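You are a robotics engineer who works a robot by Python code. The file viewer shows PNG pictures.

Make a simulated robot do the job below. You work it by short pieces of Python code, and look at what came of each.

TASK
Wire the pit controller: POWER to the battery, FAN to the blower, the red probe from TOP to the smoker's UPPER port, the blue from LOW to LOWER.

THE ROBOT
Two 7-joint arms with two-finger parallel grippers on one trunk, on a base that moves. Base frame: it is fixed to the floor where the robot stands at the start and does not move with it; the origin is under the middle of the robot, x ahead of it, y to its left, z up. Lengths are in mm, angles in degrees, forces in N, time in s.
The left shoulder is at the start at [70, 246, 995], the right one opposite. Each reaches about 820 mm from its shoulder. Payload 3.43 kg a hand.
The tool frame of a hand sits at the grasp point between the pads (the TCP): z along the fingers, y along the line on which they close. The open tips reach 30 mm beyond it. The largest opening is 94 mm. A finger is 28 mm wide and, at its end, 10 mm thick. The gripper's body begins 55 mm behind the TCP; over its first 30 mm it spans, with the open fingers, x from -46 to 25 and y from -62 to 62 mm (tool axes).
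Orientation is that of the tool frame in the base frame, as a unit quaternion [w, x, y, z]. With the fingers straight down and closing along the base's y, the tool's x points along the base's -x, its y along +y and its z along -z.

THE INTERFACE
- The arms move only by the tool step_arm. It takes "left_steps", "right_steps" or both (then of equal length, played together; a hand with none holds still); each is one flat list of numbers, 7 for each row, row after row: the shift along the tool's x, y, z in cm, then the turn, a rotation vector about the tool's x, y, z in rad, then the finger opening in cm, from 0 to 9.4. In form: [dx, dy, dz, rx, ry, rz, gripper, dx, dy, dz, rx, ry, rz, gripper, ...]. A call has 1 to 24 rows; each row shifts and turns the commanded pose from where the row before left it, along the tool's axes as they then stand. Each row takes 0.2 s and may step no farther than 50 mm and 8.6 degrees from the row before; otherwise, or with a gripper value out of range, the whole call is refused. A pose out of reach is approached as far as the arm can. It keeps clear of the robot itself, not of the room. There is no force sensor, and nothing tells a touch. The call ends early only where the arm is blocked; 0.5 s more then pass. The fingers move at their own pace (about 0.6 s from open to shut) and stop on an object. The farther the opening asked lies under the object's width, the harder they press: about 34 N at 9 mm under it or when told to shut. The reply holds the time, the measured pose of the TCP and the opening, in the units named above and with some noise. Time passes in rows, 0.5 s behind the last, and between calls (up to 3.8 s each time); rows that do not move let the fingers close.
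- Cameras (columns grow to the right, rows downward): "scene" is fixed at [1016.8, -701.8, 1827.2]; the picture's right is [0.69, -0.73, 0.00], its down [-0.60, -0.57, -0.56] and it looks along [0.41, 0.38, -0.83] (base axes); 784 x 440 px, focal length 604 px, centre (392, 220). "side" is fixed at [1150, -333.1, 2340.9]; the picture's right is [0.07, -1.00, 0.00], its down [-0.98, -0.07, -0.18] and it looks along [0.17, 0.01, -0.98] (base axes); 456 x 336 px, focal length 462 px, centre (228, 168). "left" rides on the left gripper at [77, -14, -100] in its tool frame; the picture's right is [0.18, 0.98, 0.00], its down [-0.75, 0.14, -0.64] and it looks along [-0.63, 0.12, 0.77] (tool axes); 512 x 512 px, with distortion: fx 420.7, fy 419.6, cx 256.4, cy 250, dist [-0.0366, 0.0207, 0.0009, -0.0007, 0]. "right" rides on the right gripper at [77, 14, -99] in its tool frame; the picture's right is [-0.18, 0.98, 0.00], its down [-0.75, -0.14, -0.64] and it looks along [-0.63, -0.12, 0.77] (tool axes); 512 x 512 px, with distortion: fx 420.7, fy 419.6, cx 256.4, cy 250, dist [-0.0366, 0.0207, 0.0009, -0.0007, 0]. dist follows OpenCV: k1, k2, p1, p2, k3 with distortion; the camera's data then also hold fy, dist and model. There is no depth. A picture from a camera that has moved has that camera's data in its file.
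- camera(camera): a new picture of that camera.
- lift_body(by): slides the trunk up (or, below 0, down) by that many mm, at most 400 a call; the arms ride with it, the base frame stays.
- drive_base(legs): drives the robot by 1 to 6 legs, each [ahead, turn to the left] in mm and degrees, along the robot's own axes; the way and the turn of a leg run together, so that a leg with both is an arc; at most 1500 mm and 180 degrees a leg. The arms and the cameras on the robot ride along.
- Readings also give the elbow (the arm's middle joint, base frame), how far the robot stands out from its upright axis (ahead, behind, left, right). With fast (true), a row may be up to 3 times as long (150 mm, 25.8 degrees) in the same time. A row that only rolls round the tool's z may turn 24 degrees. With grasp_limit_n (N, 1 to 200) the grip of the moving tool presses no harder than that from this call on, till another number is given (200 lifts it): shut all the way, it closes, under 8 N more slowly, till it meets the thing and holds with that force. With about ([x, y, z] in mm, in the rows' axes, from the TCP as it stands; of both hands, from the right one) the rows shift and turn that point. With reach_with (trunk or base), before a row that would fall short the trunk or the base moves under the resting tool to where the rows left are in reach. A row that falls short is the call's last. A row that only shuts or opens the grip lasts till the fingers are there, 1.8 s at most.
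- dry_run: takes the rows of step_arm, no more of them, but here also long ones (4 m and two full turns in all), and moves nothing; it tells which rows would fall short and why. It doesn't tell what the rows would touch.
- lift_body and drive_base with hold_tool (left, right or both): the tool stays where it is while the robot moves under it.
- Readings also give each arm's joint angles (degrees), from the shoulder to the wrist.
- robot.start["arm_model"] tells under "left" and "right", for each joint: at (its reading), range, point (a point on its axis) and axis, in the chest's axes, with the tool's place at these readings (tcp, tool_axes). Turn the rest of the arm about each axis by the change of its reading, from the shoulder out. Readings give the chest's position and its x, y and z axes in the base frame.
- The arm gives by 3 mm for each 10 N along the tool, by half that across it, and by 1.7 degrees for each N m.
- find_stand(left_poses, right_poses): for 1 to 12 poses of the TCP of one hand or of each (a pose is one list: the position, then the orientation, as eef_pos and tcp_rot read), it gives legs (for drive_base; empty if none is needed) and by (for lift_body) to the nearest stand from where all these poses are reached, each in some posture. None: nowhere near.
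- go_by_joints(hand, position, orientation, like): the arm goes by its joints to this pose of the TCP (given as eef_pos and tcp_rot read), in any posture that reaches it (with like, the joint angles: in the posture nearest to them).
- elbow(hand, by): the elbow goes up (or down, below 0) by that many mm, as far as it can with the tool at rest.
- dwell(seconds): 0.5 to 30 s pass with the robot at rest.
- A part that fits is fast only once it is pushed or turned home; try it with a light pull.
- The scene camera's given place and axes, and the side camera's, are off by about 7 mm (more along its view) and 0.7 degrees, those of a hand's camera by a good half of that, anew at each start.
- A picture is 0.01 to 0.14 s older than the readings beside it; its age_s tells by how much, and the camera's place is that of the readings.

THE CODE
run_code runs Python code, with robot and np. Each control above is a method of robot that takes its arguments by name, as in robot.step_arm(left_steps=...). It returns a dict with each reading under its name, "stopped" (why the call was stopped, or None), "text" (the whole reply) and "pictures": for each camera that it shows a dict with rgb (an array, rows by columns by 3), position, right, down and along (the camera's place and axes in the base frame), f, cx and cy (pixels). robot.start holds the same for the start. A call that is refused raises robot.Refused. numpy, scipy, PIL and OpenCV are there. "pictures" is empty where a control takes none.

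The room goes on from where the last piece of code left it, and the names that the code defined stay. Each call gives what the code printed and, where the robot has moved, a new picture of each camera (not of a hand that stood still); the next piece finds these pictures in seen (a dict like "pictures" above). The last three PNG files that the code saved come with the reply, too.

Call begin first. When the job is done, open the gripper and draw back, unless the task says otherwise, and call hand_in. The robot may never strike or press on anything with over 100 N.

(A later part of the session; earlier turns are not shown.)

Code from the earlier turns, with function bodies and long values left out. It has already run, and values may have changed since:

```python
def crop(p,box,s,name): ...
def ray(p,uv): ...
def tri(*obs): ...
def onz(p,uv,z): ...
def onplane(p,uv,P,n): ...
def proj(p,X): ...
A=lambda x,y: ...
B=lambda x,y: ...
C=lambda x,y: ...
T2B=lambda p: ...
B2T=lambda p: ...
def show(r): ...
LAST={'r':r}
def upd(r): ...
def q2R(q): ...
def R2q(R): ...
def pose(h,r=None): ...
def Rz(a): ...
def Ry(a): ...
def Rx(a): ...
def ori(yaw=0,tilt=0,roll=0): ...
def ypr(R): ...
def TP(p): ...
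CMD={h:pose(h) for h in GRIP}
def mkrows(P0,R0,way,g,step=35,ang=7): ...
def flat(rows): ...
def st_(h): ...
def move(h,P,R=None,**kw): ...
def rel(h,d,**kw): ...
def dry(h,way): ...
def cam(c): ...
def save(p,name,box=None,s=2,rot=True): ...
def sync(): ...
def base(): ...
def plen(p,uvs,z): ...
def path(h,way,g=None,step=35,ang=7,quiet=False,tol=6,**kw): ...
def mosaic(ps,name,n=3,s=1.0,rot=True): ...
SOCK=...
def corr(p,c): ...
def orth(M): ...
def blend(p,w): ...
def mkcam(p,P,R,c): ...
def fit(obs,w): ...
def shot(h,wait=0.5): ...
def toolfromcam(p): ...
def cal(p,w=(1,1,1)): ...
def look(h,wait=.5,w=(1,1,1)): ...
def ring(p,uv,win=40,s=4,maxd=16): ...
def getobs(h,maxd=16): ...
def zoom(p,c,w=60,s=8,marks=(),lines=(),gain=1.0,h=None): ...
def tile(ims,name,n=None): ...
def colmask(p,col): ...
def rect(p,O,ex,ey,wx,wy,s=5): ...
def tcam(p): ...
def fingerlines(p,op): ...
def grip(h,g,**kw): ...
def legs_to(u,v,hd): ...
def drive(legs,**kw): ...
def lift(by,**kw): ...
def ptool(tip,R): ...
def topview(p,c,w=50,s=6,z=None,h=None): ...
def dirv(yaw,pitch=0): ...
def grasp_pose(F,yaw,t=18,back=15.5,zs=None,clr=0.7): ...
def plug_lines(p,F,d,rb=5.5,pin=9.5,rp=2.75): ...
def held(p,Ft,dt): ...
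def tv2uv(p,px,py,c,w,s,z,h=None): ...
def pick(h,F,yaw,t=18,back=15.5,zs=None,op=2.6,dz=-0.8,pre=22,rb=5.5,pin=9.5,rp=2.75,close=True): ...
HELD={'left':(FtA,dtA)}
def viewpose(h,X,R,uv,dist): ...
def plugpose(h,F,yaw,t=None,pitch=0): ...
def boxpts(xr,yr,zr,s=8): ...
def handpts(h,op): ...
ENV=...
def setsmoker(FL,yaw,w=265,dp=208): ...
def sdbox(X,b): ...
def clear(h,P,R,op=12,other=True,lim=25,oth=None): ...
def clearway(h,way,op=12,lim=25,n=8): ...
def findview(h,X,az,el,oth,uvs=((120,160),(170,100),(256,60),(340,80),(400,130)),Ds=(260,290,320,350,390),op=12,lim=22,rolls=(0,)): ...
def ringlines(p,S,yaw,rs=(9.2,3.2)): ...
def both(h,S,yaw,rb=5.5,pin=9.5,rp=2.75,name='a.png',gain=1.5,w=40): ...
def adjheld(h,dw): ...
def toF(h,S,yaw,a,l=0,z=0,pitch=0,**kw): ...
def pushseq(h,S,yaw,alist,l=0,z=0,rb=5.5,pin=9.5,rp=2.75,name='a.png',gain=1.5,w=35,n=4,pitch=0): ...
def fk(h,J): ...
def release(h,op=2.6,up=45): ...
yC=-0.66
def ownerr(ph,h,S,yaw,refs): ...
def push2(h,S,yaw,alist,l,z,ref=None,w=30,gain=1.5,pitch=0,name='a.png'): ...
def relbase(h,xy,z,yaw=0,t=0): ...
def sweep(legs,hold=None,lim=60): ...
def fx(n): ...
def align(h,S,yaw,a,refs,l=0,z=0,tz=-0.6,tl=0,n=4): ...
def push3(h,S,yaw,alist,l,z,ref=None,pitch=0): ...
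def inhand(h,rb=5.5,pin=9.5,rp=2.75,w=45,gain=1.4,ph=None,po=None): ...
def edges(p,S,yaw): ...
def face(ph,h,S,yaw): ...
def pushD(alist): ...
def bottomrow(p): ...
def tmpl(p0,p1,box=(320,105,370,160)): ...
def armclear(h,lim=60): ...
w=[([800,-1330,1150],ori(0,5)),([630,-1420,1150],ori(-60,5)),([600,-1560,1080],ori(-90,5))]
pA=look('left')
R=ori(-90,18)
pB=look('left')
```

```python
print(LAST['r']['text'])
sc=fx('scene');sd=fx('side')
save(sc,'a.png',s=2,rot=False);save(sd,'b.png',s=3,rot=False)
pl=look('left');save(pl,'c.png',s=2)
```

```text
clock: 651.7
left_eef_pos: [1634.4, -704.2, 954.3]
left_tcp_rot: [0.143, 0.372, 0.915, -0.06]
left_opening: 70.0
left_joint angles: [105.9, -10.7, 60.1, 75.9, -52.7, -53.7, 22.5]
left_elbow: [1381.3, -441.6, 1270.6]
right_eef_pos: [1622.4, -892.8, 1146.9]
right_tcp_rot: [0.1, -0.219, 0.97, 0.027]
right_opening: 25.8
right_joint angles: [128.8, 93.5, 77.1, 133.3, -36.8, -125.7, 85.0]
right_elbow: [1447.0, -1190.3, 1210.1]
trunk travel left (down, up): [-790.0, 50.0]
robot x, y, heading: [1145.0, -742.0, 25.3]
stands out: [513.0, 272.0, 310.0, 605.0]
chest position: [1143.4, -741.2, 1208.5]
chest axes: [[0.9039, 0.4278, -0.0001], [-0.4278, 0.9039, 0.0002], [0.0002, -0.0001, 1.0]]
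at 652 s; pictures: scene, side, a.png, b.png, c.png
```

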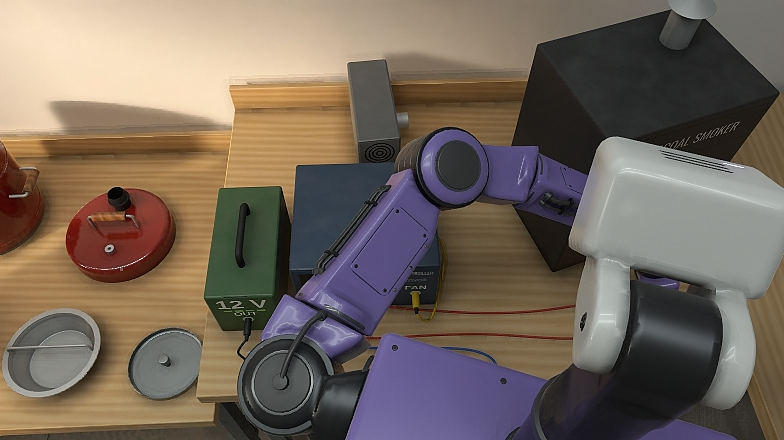

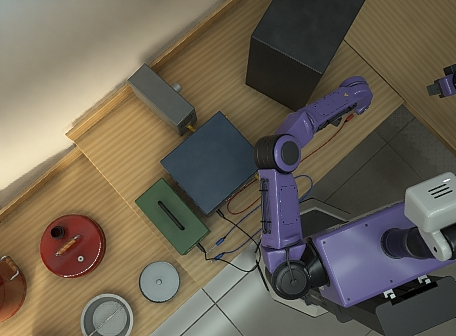

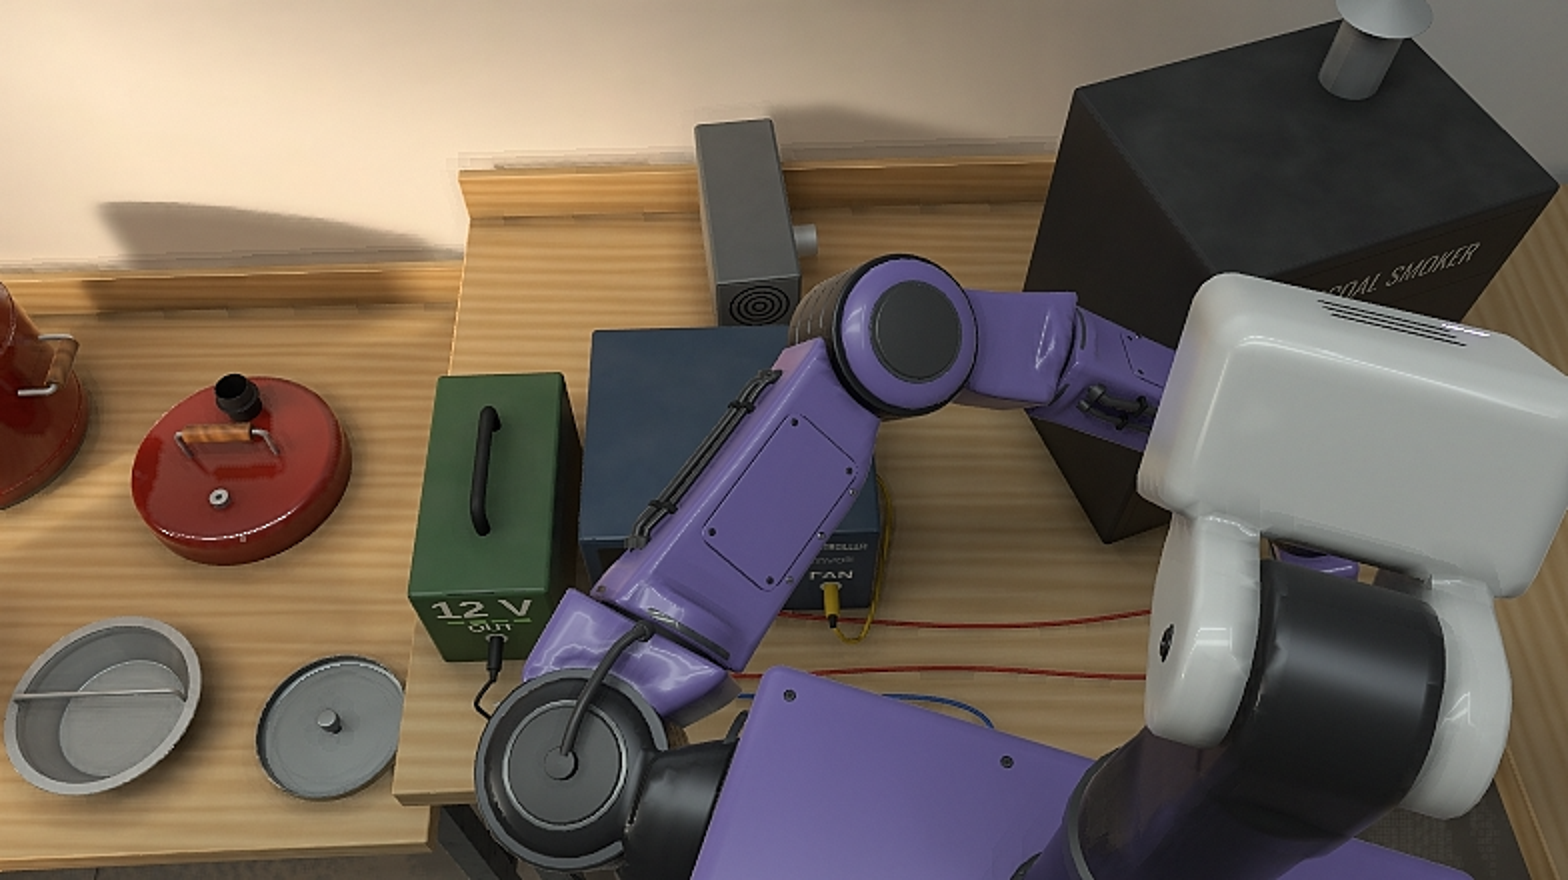

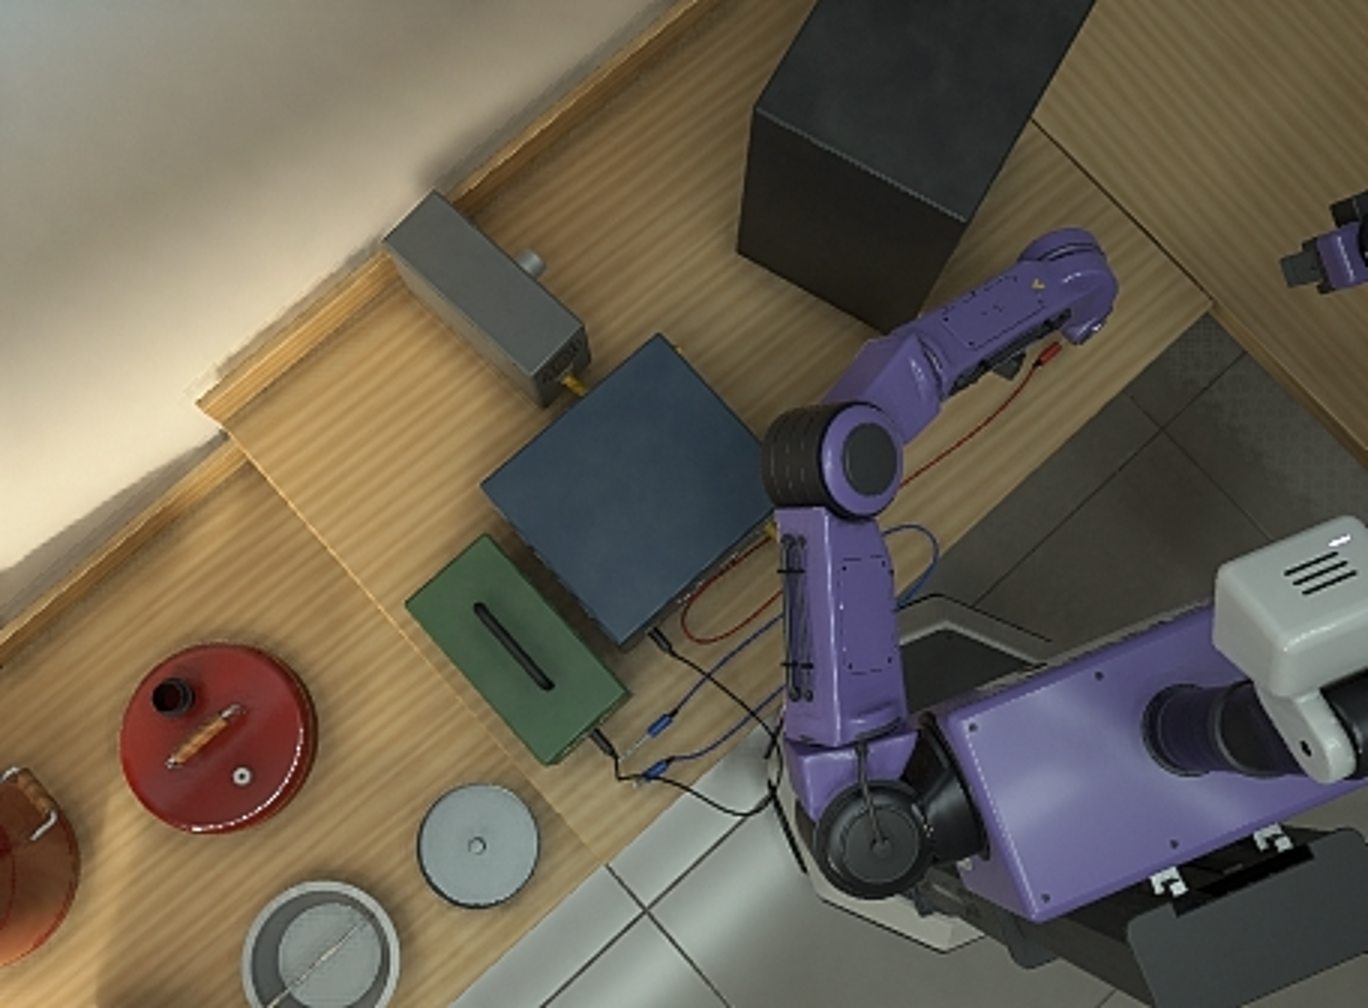

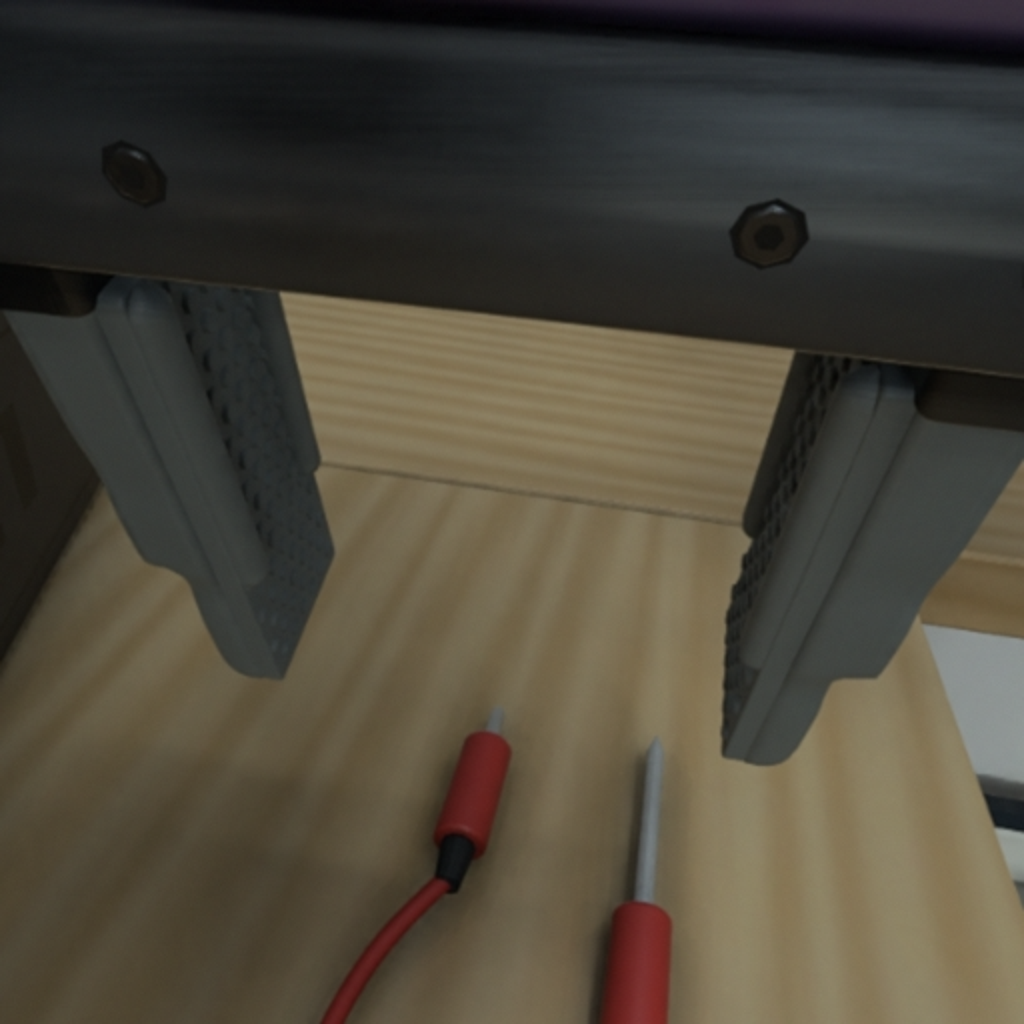

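```python
Fj=np.array([643.4,-1702.3,867.])
Pg,Rg=grasp_pose(Fj,-91,20)
print(Pg,clearway('left',[(Pg+[0,0,22],Rg),(Pg,Rg)],op=26,lim=40))
dry('left',[(Pg+[0,0,22],Rg),(Pg,Rg)])
armclear('left')
```

```text
[  643.8 -1676.5   894.7] {'wrist-smoker': 31.6, 'finger-table': 0.7, 'body-smoker': 39.7}
every row is in reach
left elbow [  647.5 -1299.1  1272. ] {'fore-smoker': 34}
at 652 s; pictures: scene, side
```

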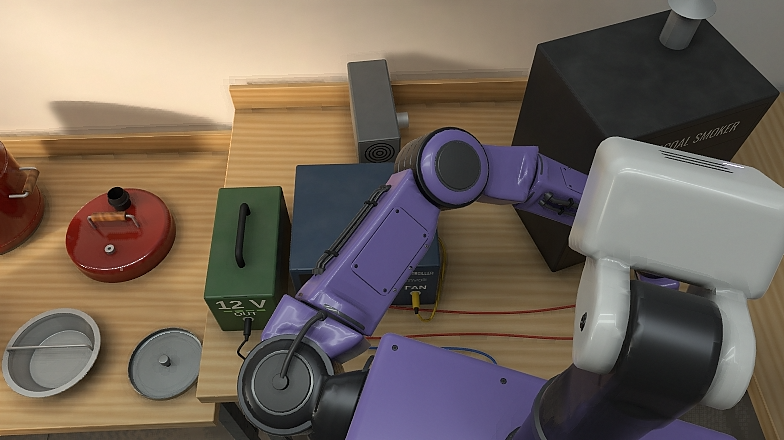

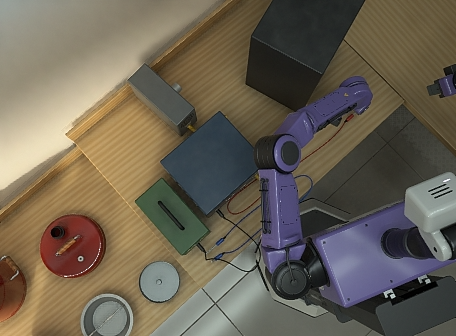

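```python
move('left',Pg+[0,0,22],Rg,g=2.6,step=12)
armclear('left')
p=look('left')
tile([zoom(p,(256,170),70,5,h=100,lines=plug_lines(p,Fj,dirv(-91),6,14,1.75),gain=1.5)],'a.png')
```

```text
left P [  643.7 -1676.2   916.7] ypr [-90.9  20.2  -0.2] err [-0.1  0.3  0. ] open 26.7 J [98.1, -12.4, 59.1, 69.6, -57.7, -50.1, 18.4] chest 1212.4 t 653.4 stopped None
left elbow [  646.1 -1308.1  1237.5] {'fore-smoker': 27}
at 654 s; pictures: scene, left, side, a.png
```

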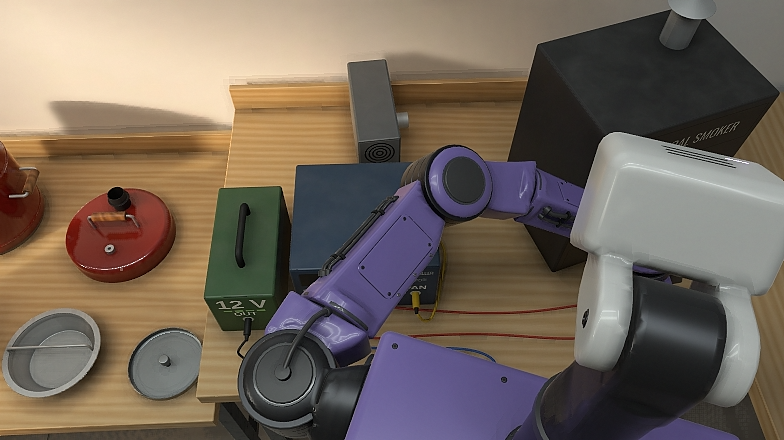

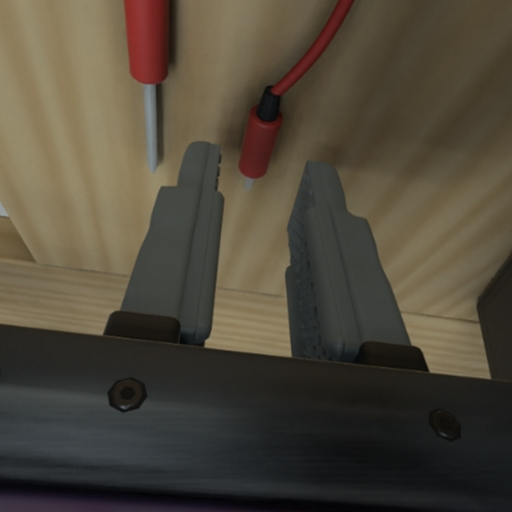

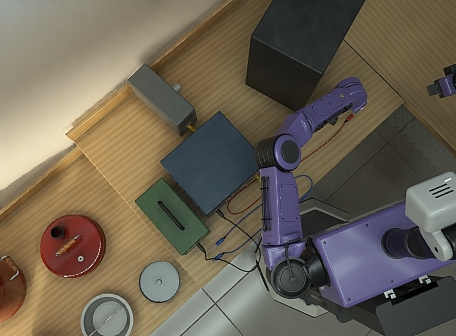

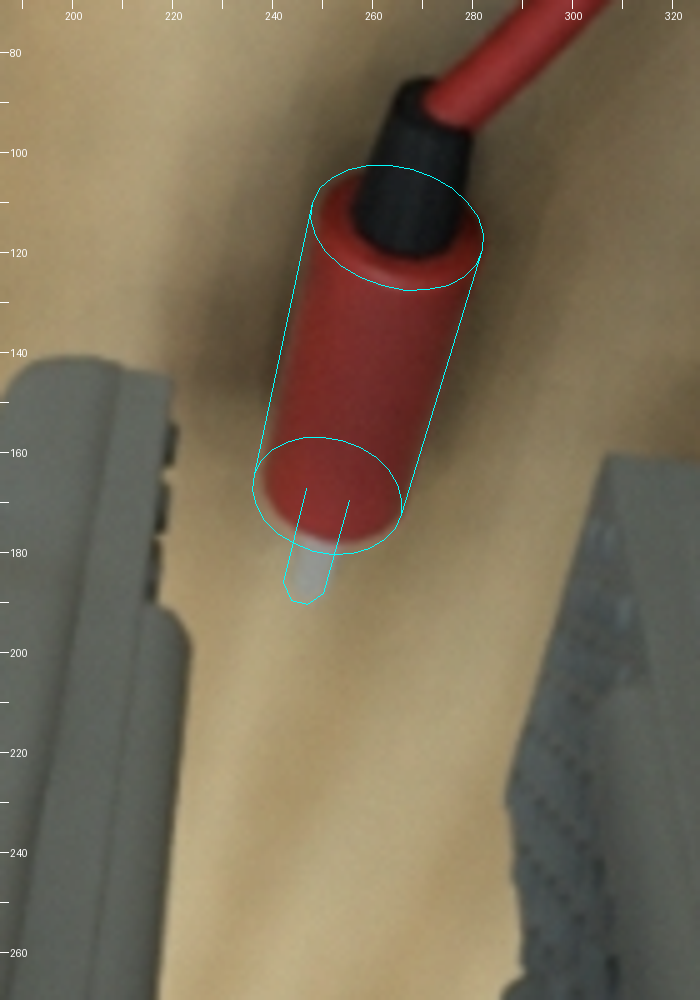

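```python
Fj=np.array([643.6,-1701.8,866.5])
HELD['left']=pick('left',Fj,-91,t=20,rb=5.5,pin=14,rp=1.75)
armclear('left');print(HELD['left'])
```

```text
pre err [-0.3 -0.6 -0.2]
at grasp [ 0.3 -0.  -0.8] [-91.   20.1  -0.2]
Ft [-14.8  -0.2  34.6]
left opening 10.1 None
left P [  644.9 -1676.5   923.5] ypr [-90.9  20.2  -0.3] err [ 0.6 -0.9 -0.5] open 10.1 J [99.7, -12.3, 58.8, 70.3, -56.2, -50.0, 18.1] chest 1212.3 t 658.5 stopped None
left elbow [  643.7 -1305.7  1243.4] {'fore-smoker': 26}
(array([-14.8,   0. ,  34.6]), array([-0.9,  0. ,  0.3]))
at 659 s; pictures: scene, left, side, a.png
```

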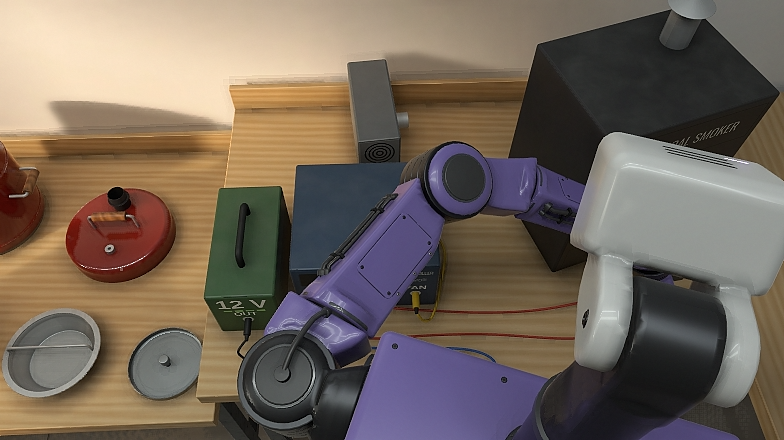

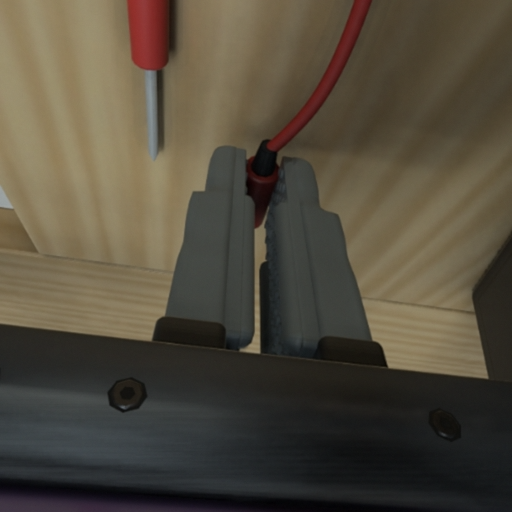

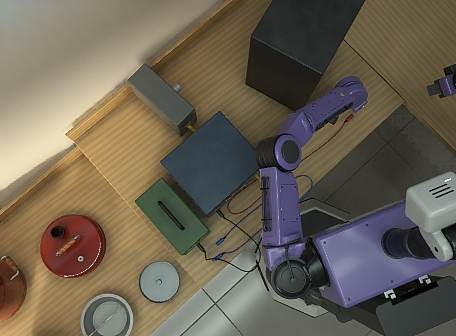

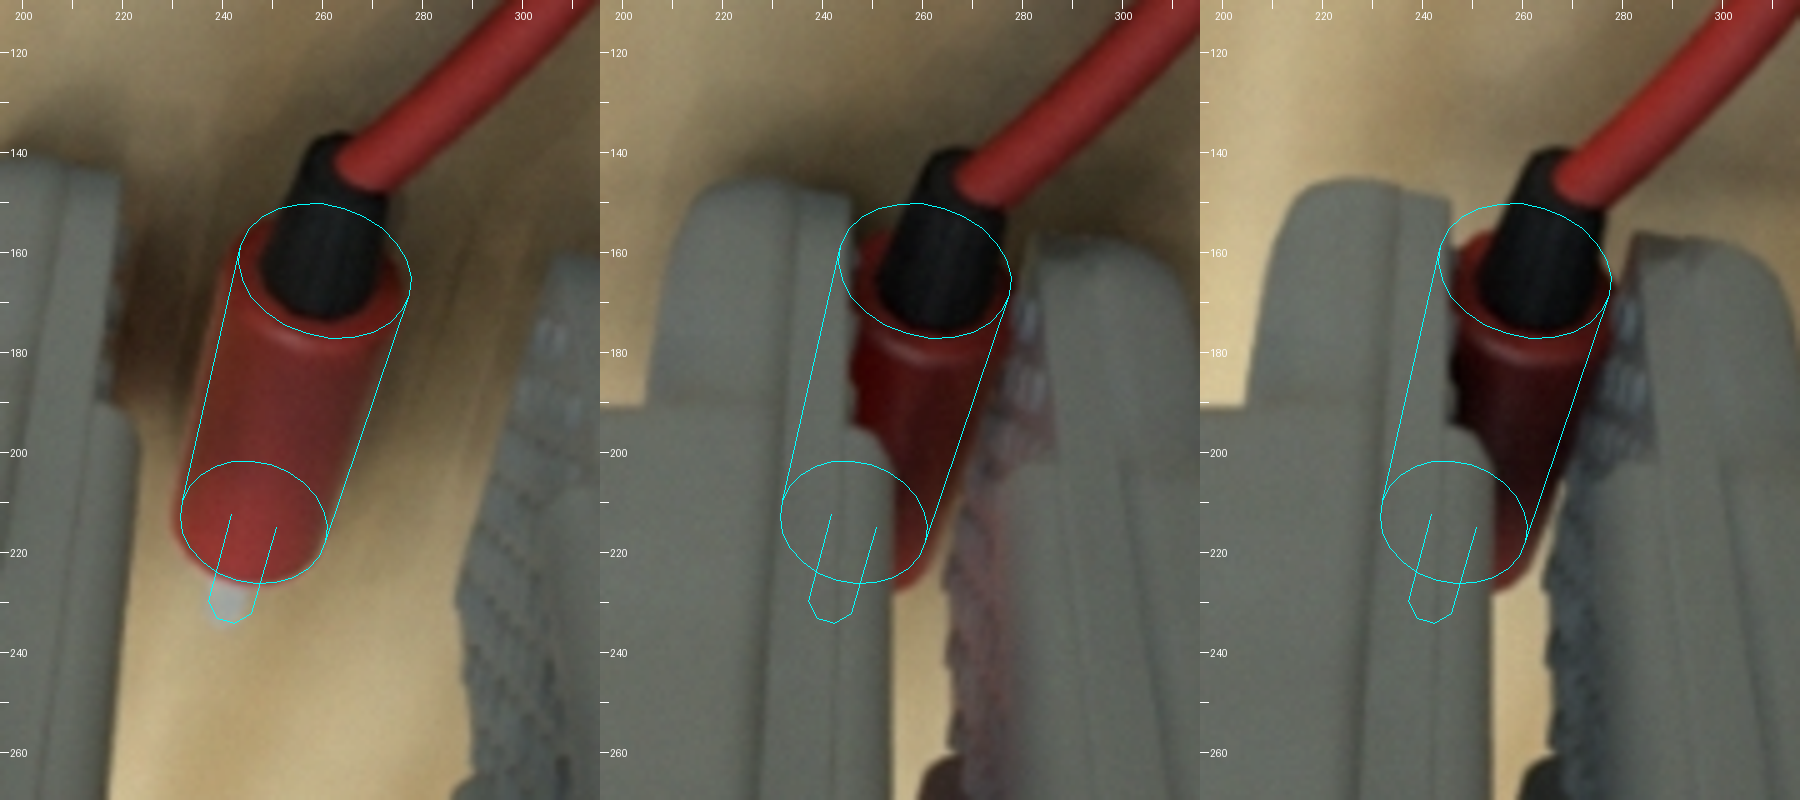

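```python
way=[(np.array([625,-1665,975.]),ori(-88,20)),(np.array([595,-1620,1020.]),ori(-65,20))]
print(clearway('left',way,lim=40));dry('left',way)
path('left',way,step=20);armclear('left')
legs=legs_to(135,-1270,0);print(legs,sweep(legs))
```

```text
{'finger-table': 36.4, 'wrist-smoker': 33.2}
every row is in reach
left P [  596.4 -1620.5  1021.1] ypr [-64.9  19.6  -0.2] err [ 1.4 -0.5  1.1] open 10.1 J [129.1, -9.7, 58.2, 97.0, -52.7, -47.0, 61.0] chest 1208.7 t 660.9 stopped None
left elbow [  604.8 -1278.5  1372.4] {}
[[0.0, -6.933143648016198], [-147.9426690017772, 0.0], [0.0, 27.4331436480162]] {}
at 661 s; pictures: scene, left, side
```

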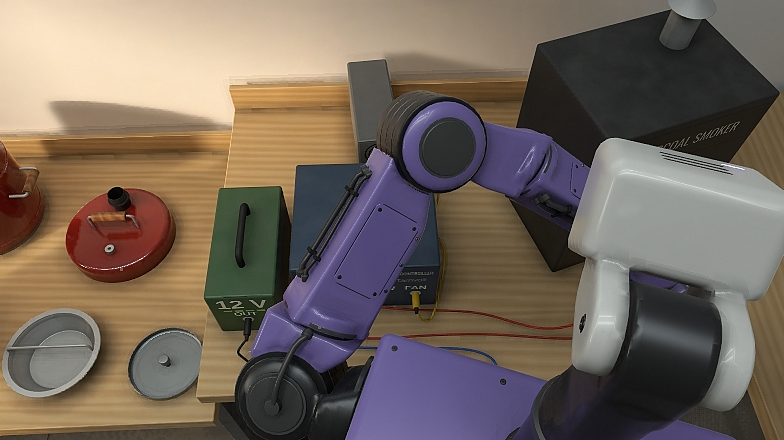

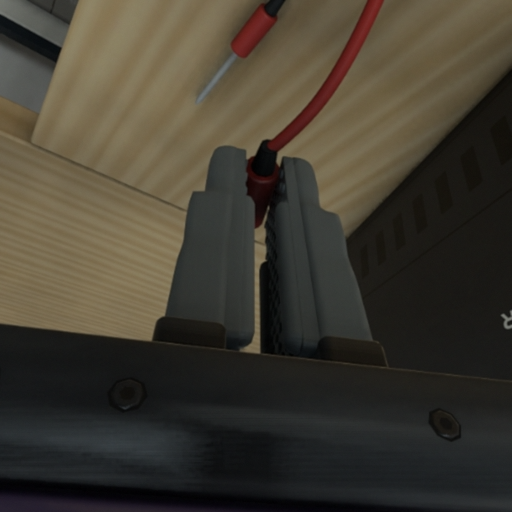

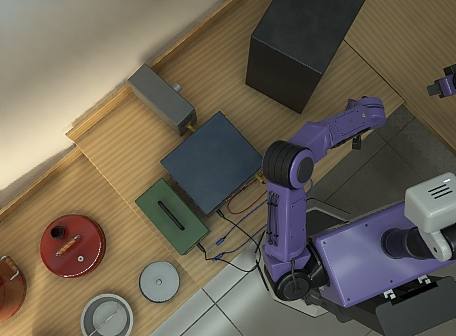

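```python
legs=[[-135,0],[0,20.5]];print(sweep(legs))
drive(legs);st_('left');st_('right')
```

```text
{}
base [  141.7 -1287.6    -0.1] stopped None
left P [  549.7 -1438.4  1020.2] ypr [-44.6  20.   -0.2] err [0. 0. 0.] open 10.1 J [129.3, -9.6, 58.0, 97.2, -53.1, -46.4, 61.0] chest 1209.5 t 663.7 stopped None
right P [  509.4 -1632.   1147.9] ypr [ 0.2 11.9  0.5] err [0. 0. 0.] open 25.8 J [128.8, 93.6, 77.1, 133.3, -36.8, -125.8, 85.0] chest 1209.5 t 663.7 stopped None
at 664 s; pictures: scene, right, left, side
```

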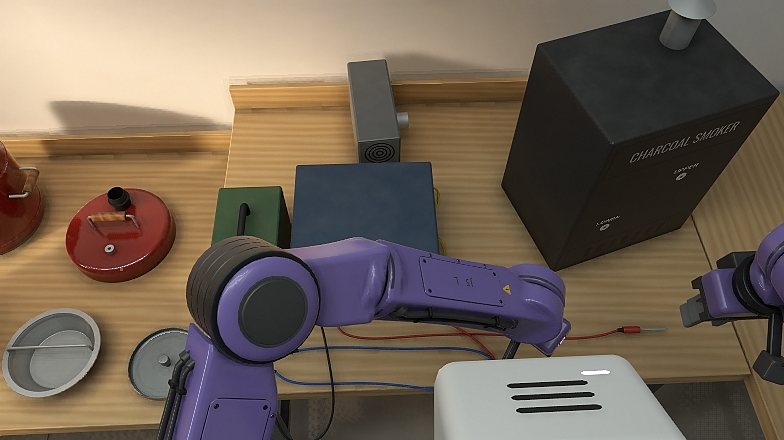

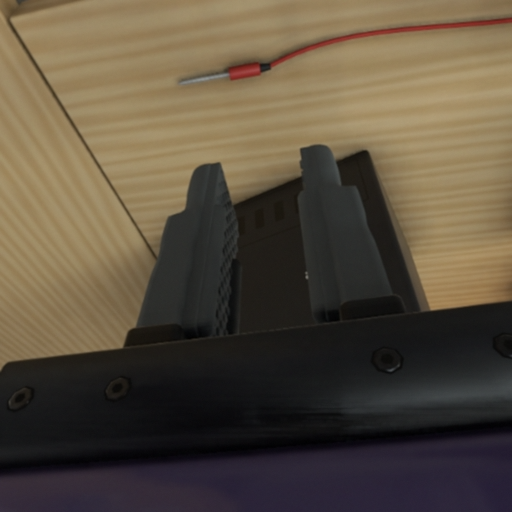

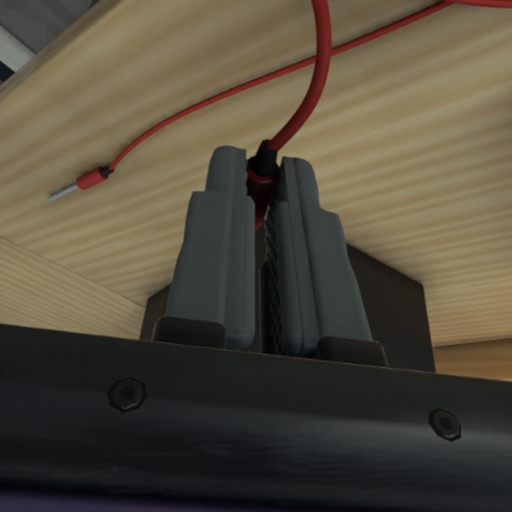

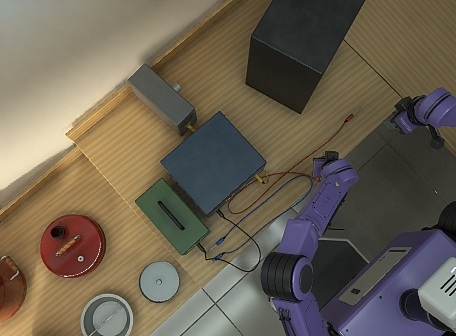

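```python
S=SOCK['TOP'];Pp,Rp=plugpose('left',S+dirv(yC)*-45+[0,0,10],yC)
way=[(np.array([545,-1320,1020.]),ori(-20,20)),(np.array([560,-1190,1000.]),ori(0,20)),(Pp,Rp)]
print(Pp,clearway('left',way,lim=30));dry('left',way)
path('left',way,step=22);armclear('left')
oth=plugpose('left',S+dirv(yC)*-18,yC)
for az,el in((90,-20),(80,-20),(70,-20),(90,-30),(80,-30),(75,-12)):
    print(az,el,findview('right',S-[10,0,0],az,el,oth,op=26)[:3])
```

```text
[  600.  -1172.7   947.1] {}
every row is in reach
left P [  600.5 -1173.    947.2] ypr [-0.8 19.8  0. ] err [ 0.5 -0.3  0.1] open 10.1 J [143.1, -5.6, 20.8, 121.1, -73.1, -16.7, 96.5] chest 1208.4 t 667.9 stopped None
left elbow [  405.5 -1076.4  1417.1] {}
90 -20 []
80 -20 [(290, (120, 160), array([  594. , -1315.4,   991. ]), (np.float64(104.4), np.float64(44.2), 0)), (290, (170, 100), array([  612.8, -1312.7,  1007.6]), (np.float64(95.9), np.float64(51.6), 0)), (350, (256, 60), array([  630.8, -1371.2,  1035.5]), (np.float64(83.5), np.float64(54.9), 0))]
70 -20 [(320, (120, 160), array([  560.8, -1328.1,  1001.2]), (np.float64(94.4), np.float64(44.2), 0)), (320, (170, 100), array([  579.7, -1328.7,  1017.8]), (np.float64(85.9), np.float64(51.6), 0)), (320, (256, 60), array([  606.6, -1336.5,  1025.3]), (np.float64(73.5), np.float64(54.9), 0))]
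90 -30 [(320, (120, 160), array([  617.6, -1336.3,  1027.6]), (np.float64(116.7), np.float64(33.1), 0)), (320, (256, 60), array([  665. , -1322.5,  1053.4]), (np.float64(93.8), np.float64(44.9), 0)), (350, (400, 130), array([  705. , -1363.2,  1041.3]), (np.float64(74.7), np.float64(32.4), 0))]
80 -30 [(320, (120, 160), array([  590. , -1326.3,  1027.6]), (np.float64(106.7), np.float64(33.1), 0)), (320, (170, 100), array([  609.2, -1319.6,  1045.1]), (np.float64(97.3), np.float64(41.1), 0)), (320, (256, 60), array([  639. , -1321. ,  1053.4]), (np.float64(83.8), np.float64(44.9), 0))]
75 -12 [(290, (120, 160), array([  581.1, -1318.5,   971.7]), (np.float64(98.4), np.float64(52.9), 0)), (290, (170, 100), array([  599.4, -1320. ,   987.3]), (np.float64(90.3), np.float64(59.9), 0)), (320, (256, 60), array([  617.7, -1354.7,  1000.2]), (np.float64(78.4), np.float64(62.9), 0))]
at 668 s; pictures: scene, left, side
```

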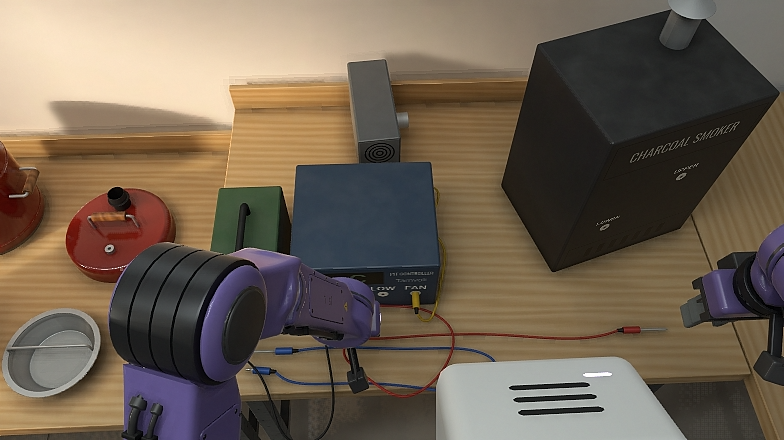

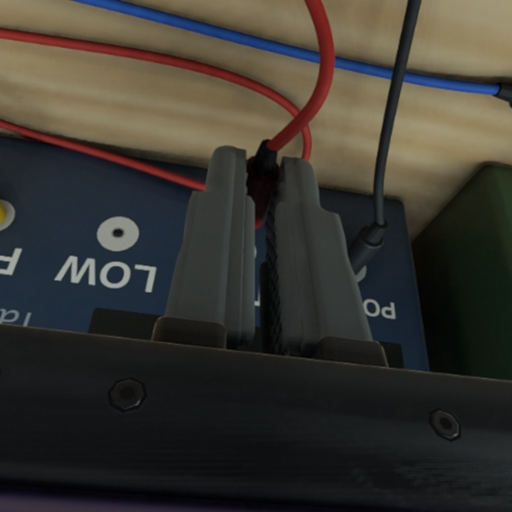

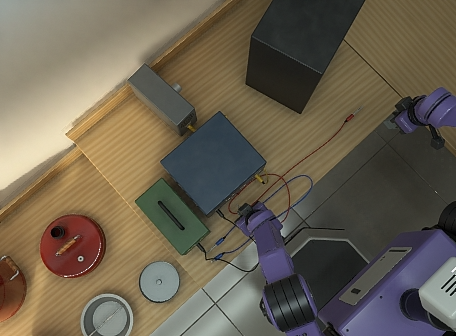

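```python
way=[(np.array([540,-1480,1080.]),ori(45,35)),(np.array([590,-1345,1010.]),ori(88,57)),(np.array([599.4,-1320,987.3]),ori(90.3,59.9))]
print(clearway('right',way,op=26,lim=30));dry('right',way)
```

```text
{}
every row is in reach
at 668 s; pictures: scene, side
```

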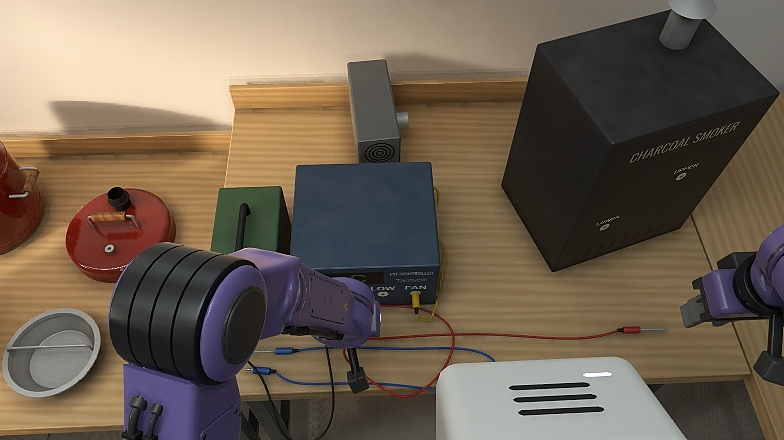

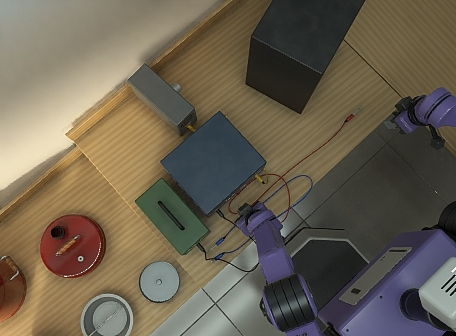

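```python
path('right',way[:1],step=25);armclear('right')
path('right',way[1:],step=20);armclear('right')
toF('left',S,yC,-22,0,0,step=8)
ph,po=both('left',S,yC,5.5,14,1.75)
ownerr(ph,'left',S,yC,['LOW'])
```

```text
right P [  539.8 -1480.2  1077.8] ypr [45.2 35.  -0.2] err [-0.2 -0.2 -2.2] open 25.8 J [122.0, 86.0, 63.8, 143.7, -74.0, -67.8, 32.9] chest 1208.2 t 669.9 stopped None
right elbow [  256.7 -1820.4  1224.6] {}
right P [  599.6 -1320.9   987.2] ypr [90.4 60.   0.2] err [ 0.2 -0.9 -0.1] open 25.8 J [81.1, 52.3, 79.6, 109.2, -34.8, -38.1, -59.1] chest 1207.8 t 672.6 stopped None
right elbow [  407.1 -1743.1  1171.5] {}
left P [  623.8 -1174.2   937.6] ypr [-0.9 19.7  0.1] err [ 0.8 -1.2  0.5] open 10.1 J [138.4, -3.7, 20.5, 115.8, -71.5, -19.0, 93.0] chest 1208.6 t 674.0 stopped None
F-S (ahead,left,up) [-22.   -1.4   0.1] dir [-0.8 -0.2] cmd err [ 0.  -1.3  0.2]
LOW ring offset [0.  0.3 0.4] -> F-S [-22.   -1.7  -0.3]
at 674 s; pictures: scene, right, left, side, a.png
```

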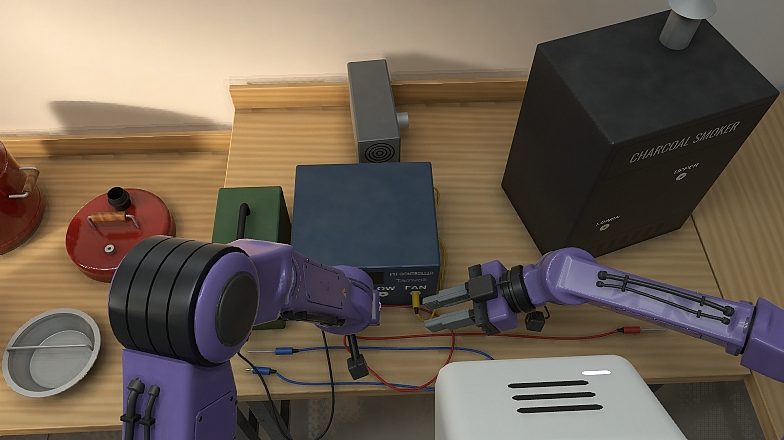

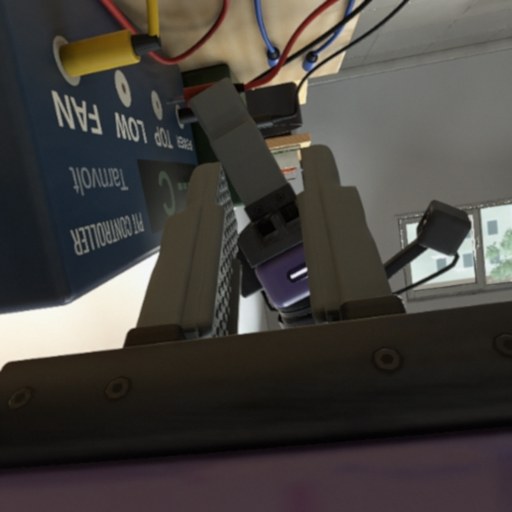

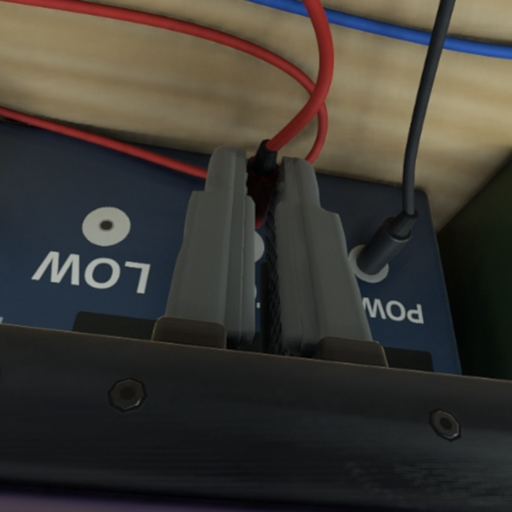

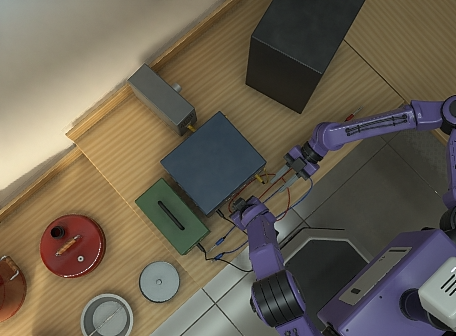

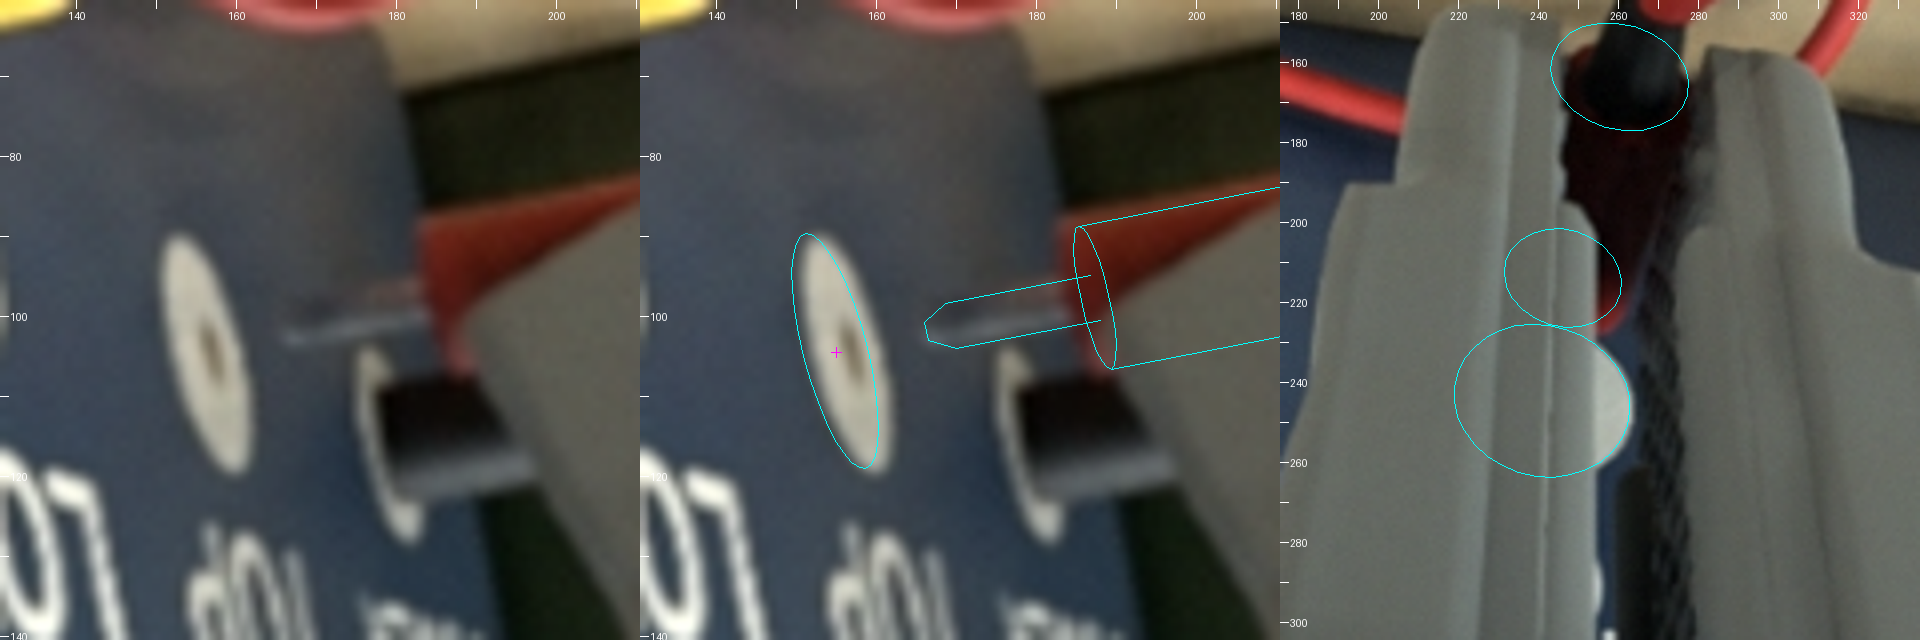

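```python
adjheld('left',[1.2,0,-0.4])
l,z,ph=align('left',S,yC,-17.5,['LOW'],l=1.5,z=0.5,tz=0.0)
ph,po=both('left',S,yC,5.5,14,1.75,w=26)
```

```text
LOW ring offset [0.  0.  0.2] -> F-S [-17.8   0.2   0.1]
l,z 1.5 0.5
F-S (ahead,left,up) [-17.7   0.1   0.2] dir [-0.8 -0.2] cmd err [-0.1 -1.3 -0.2]
at 676 s; pictures: scene, left, side, a.png
```

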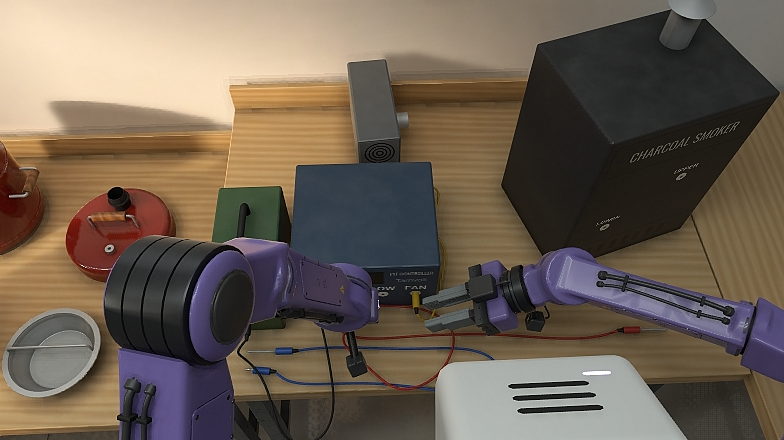

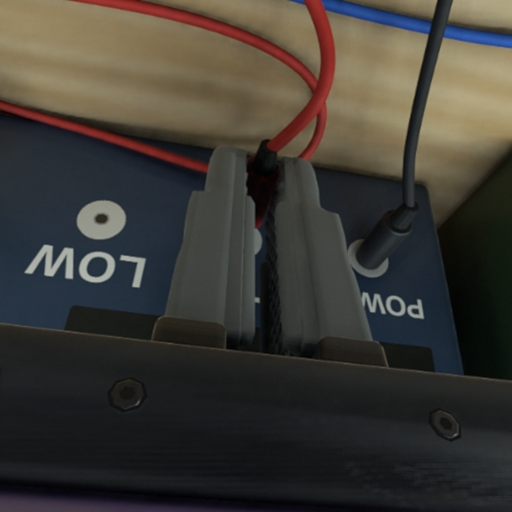

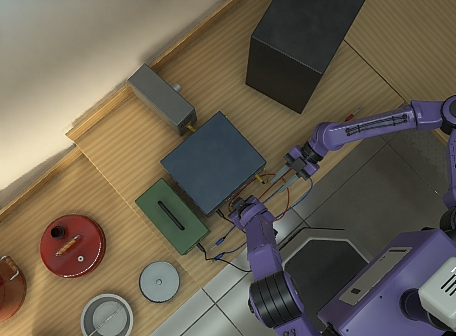

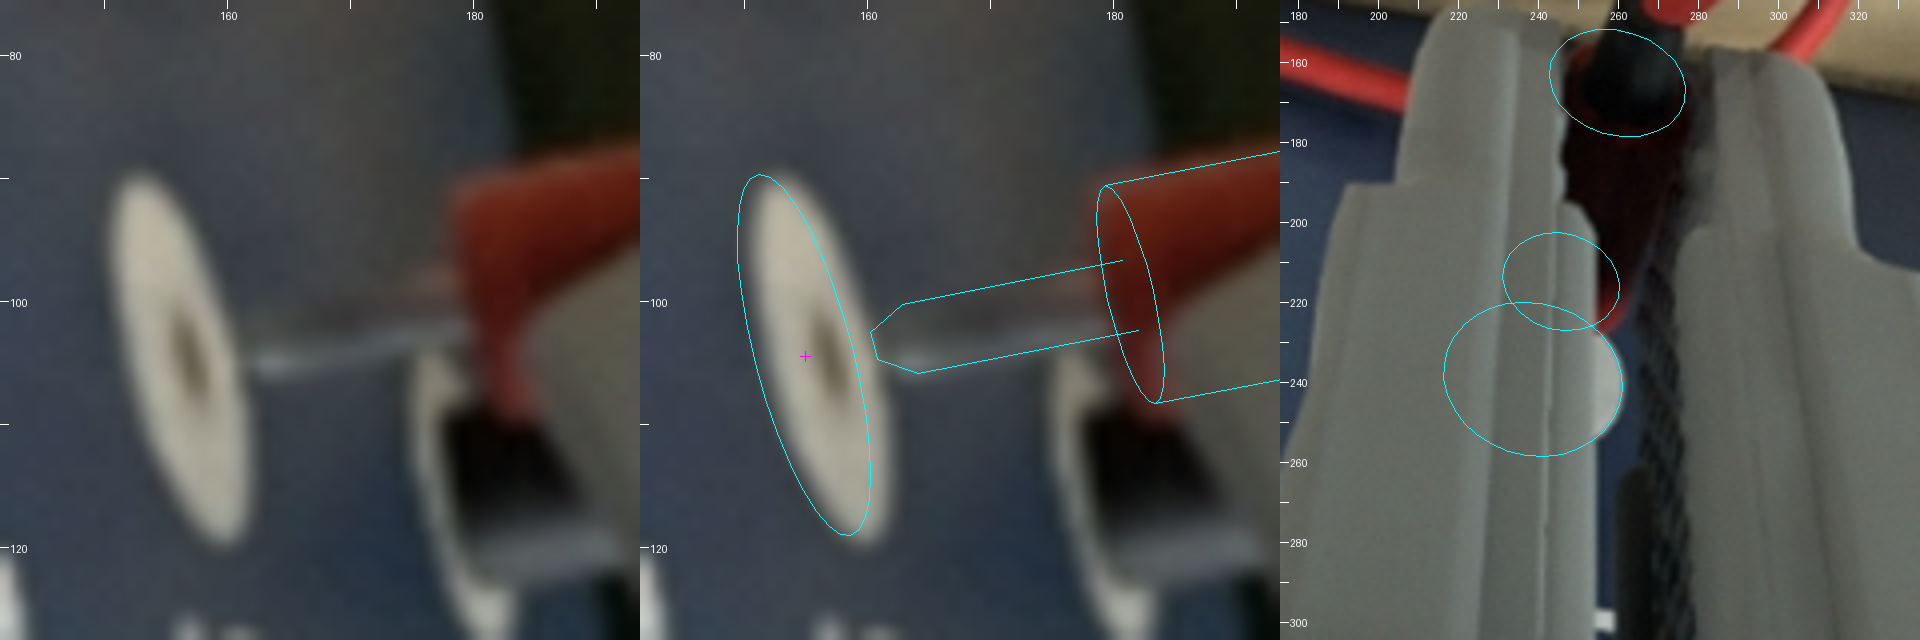

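```python
ph=push3('left',S,yC,[-14,-11.5,-9],l,z,ref='LOW')
ph,po=both('left',S,yC,5.5,14,1.75,w=26)
```

```text
cmd -14 lag [-0.6 -1.3 -0.2] depth -14.6 ypr [-0.8 19.8  0. ] ref px [100.5 214. ] vis depth,lat [-13.9  -0.3]
cmd -11.5 lag [-0.1 -2.2 -0.3] depth -11.6 ypr [-0.8 19.7  0.1] ref px [100.7 210.8] vis depth,lat [-11.4  -0.8]
cmd -9 lag [-1.5 -1.6  0.5] depth -10.5 ypr [-0.8 19.7  0.1] ref px [100.2 208.6] vis depth,lat [-10.1  -0.7]
F-S (ahead,left,up) [-10.2   0.4   0.7] dir [-0.8 -0.3] cmd err [-1.  -1.   0.3]
at 681 s; pictures: scene, left, side, a.png
```

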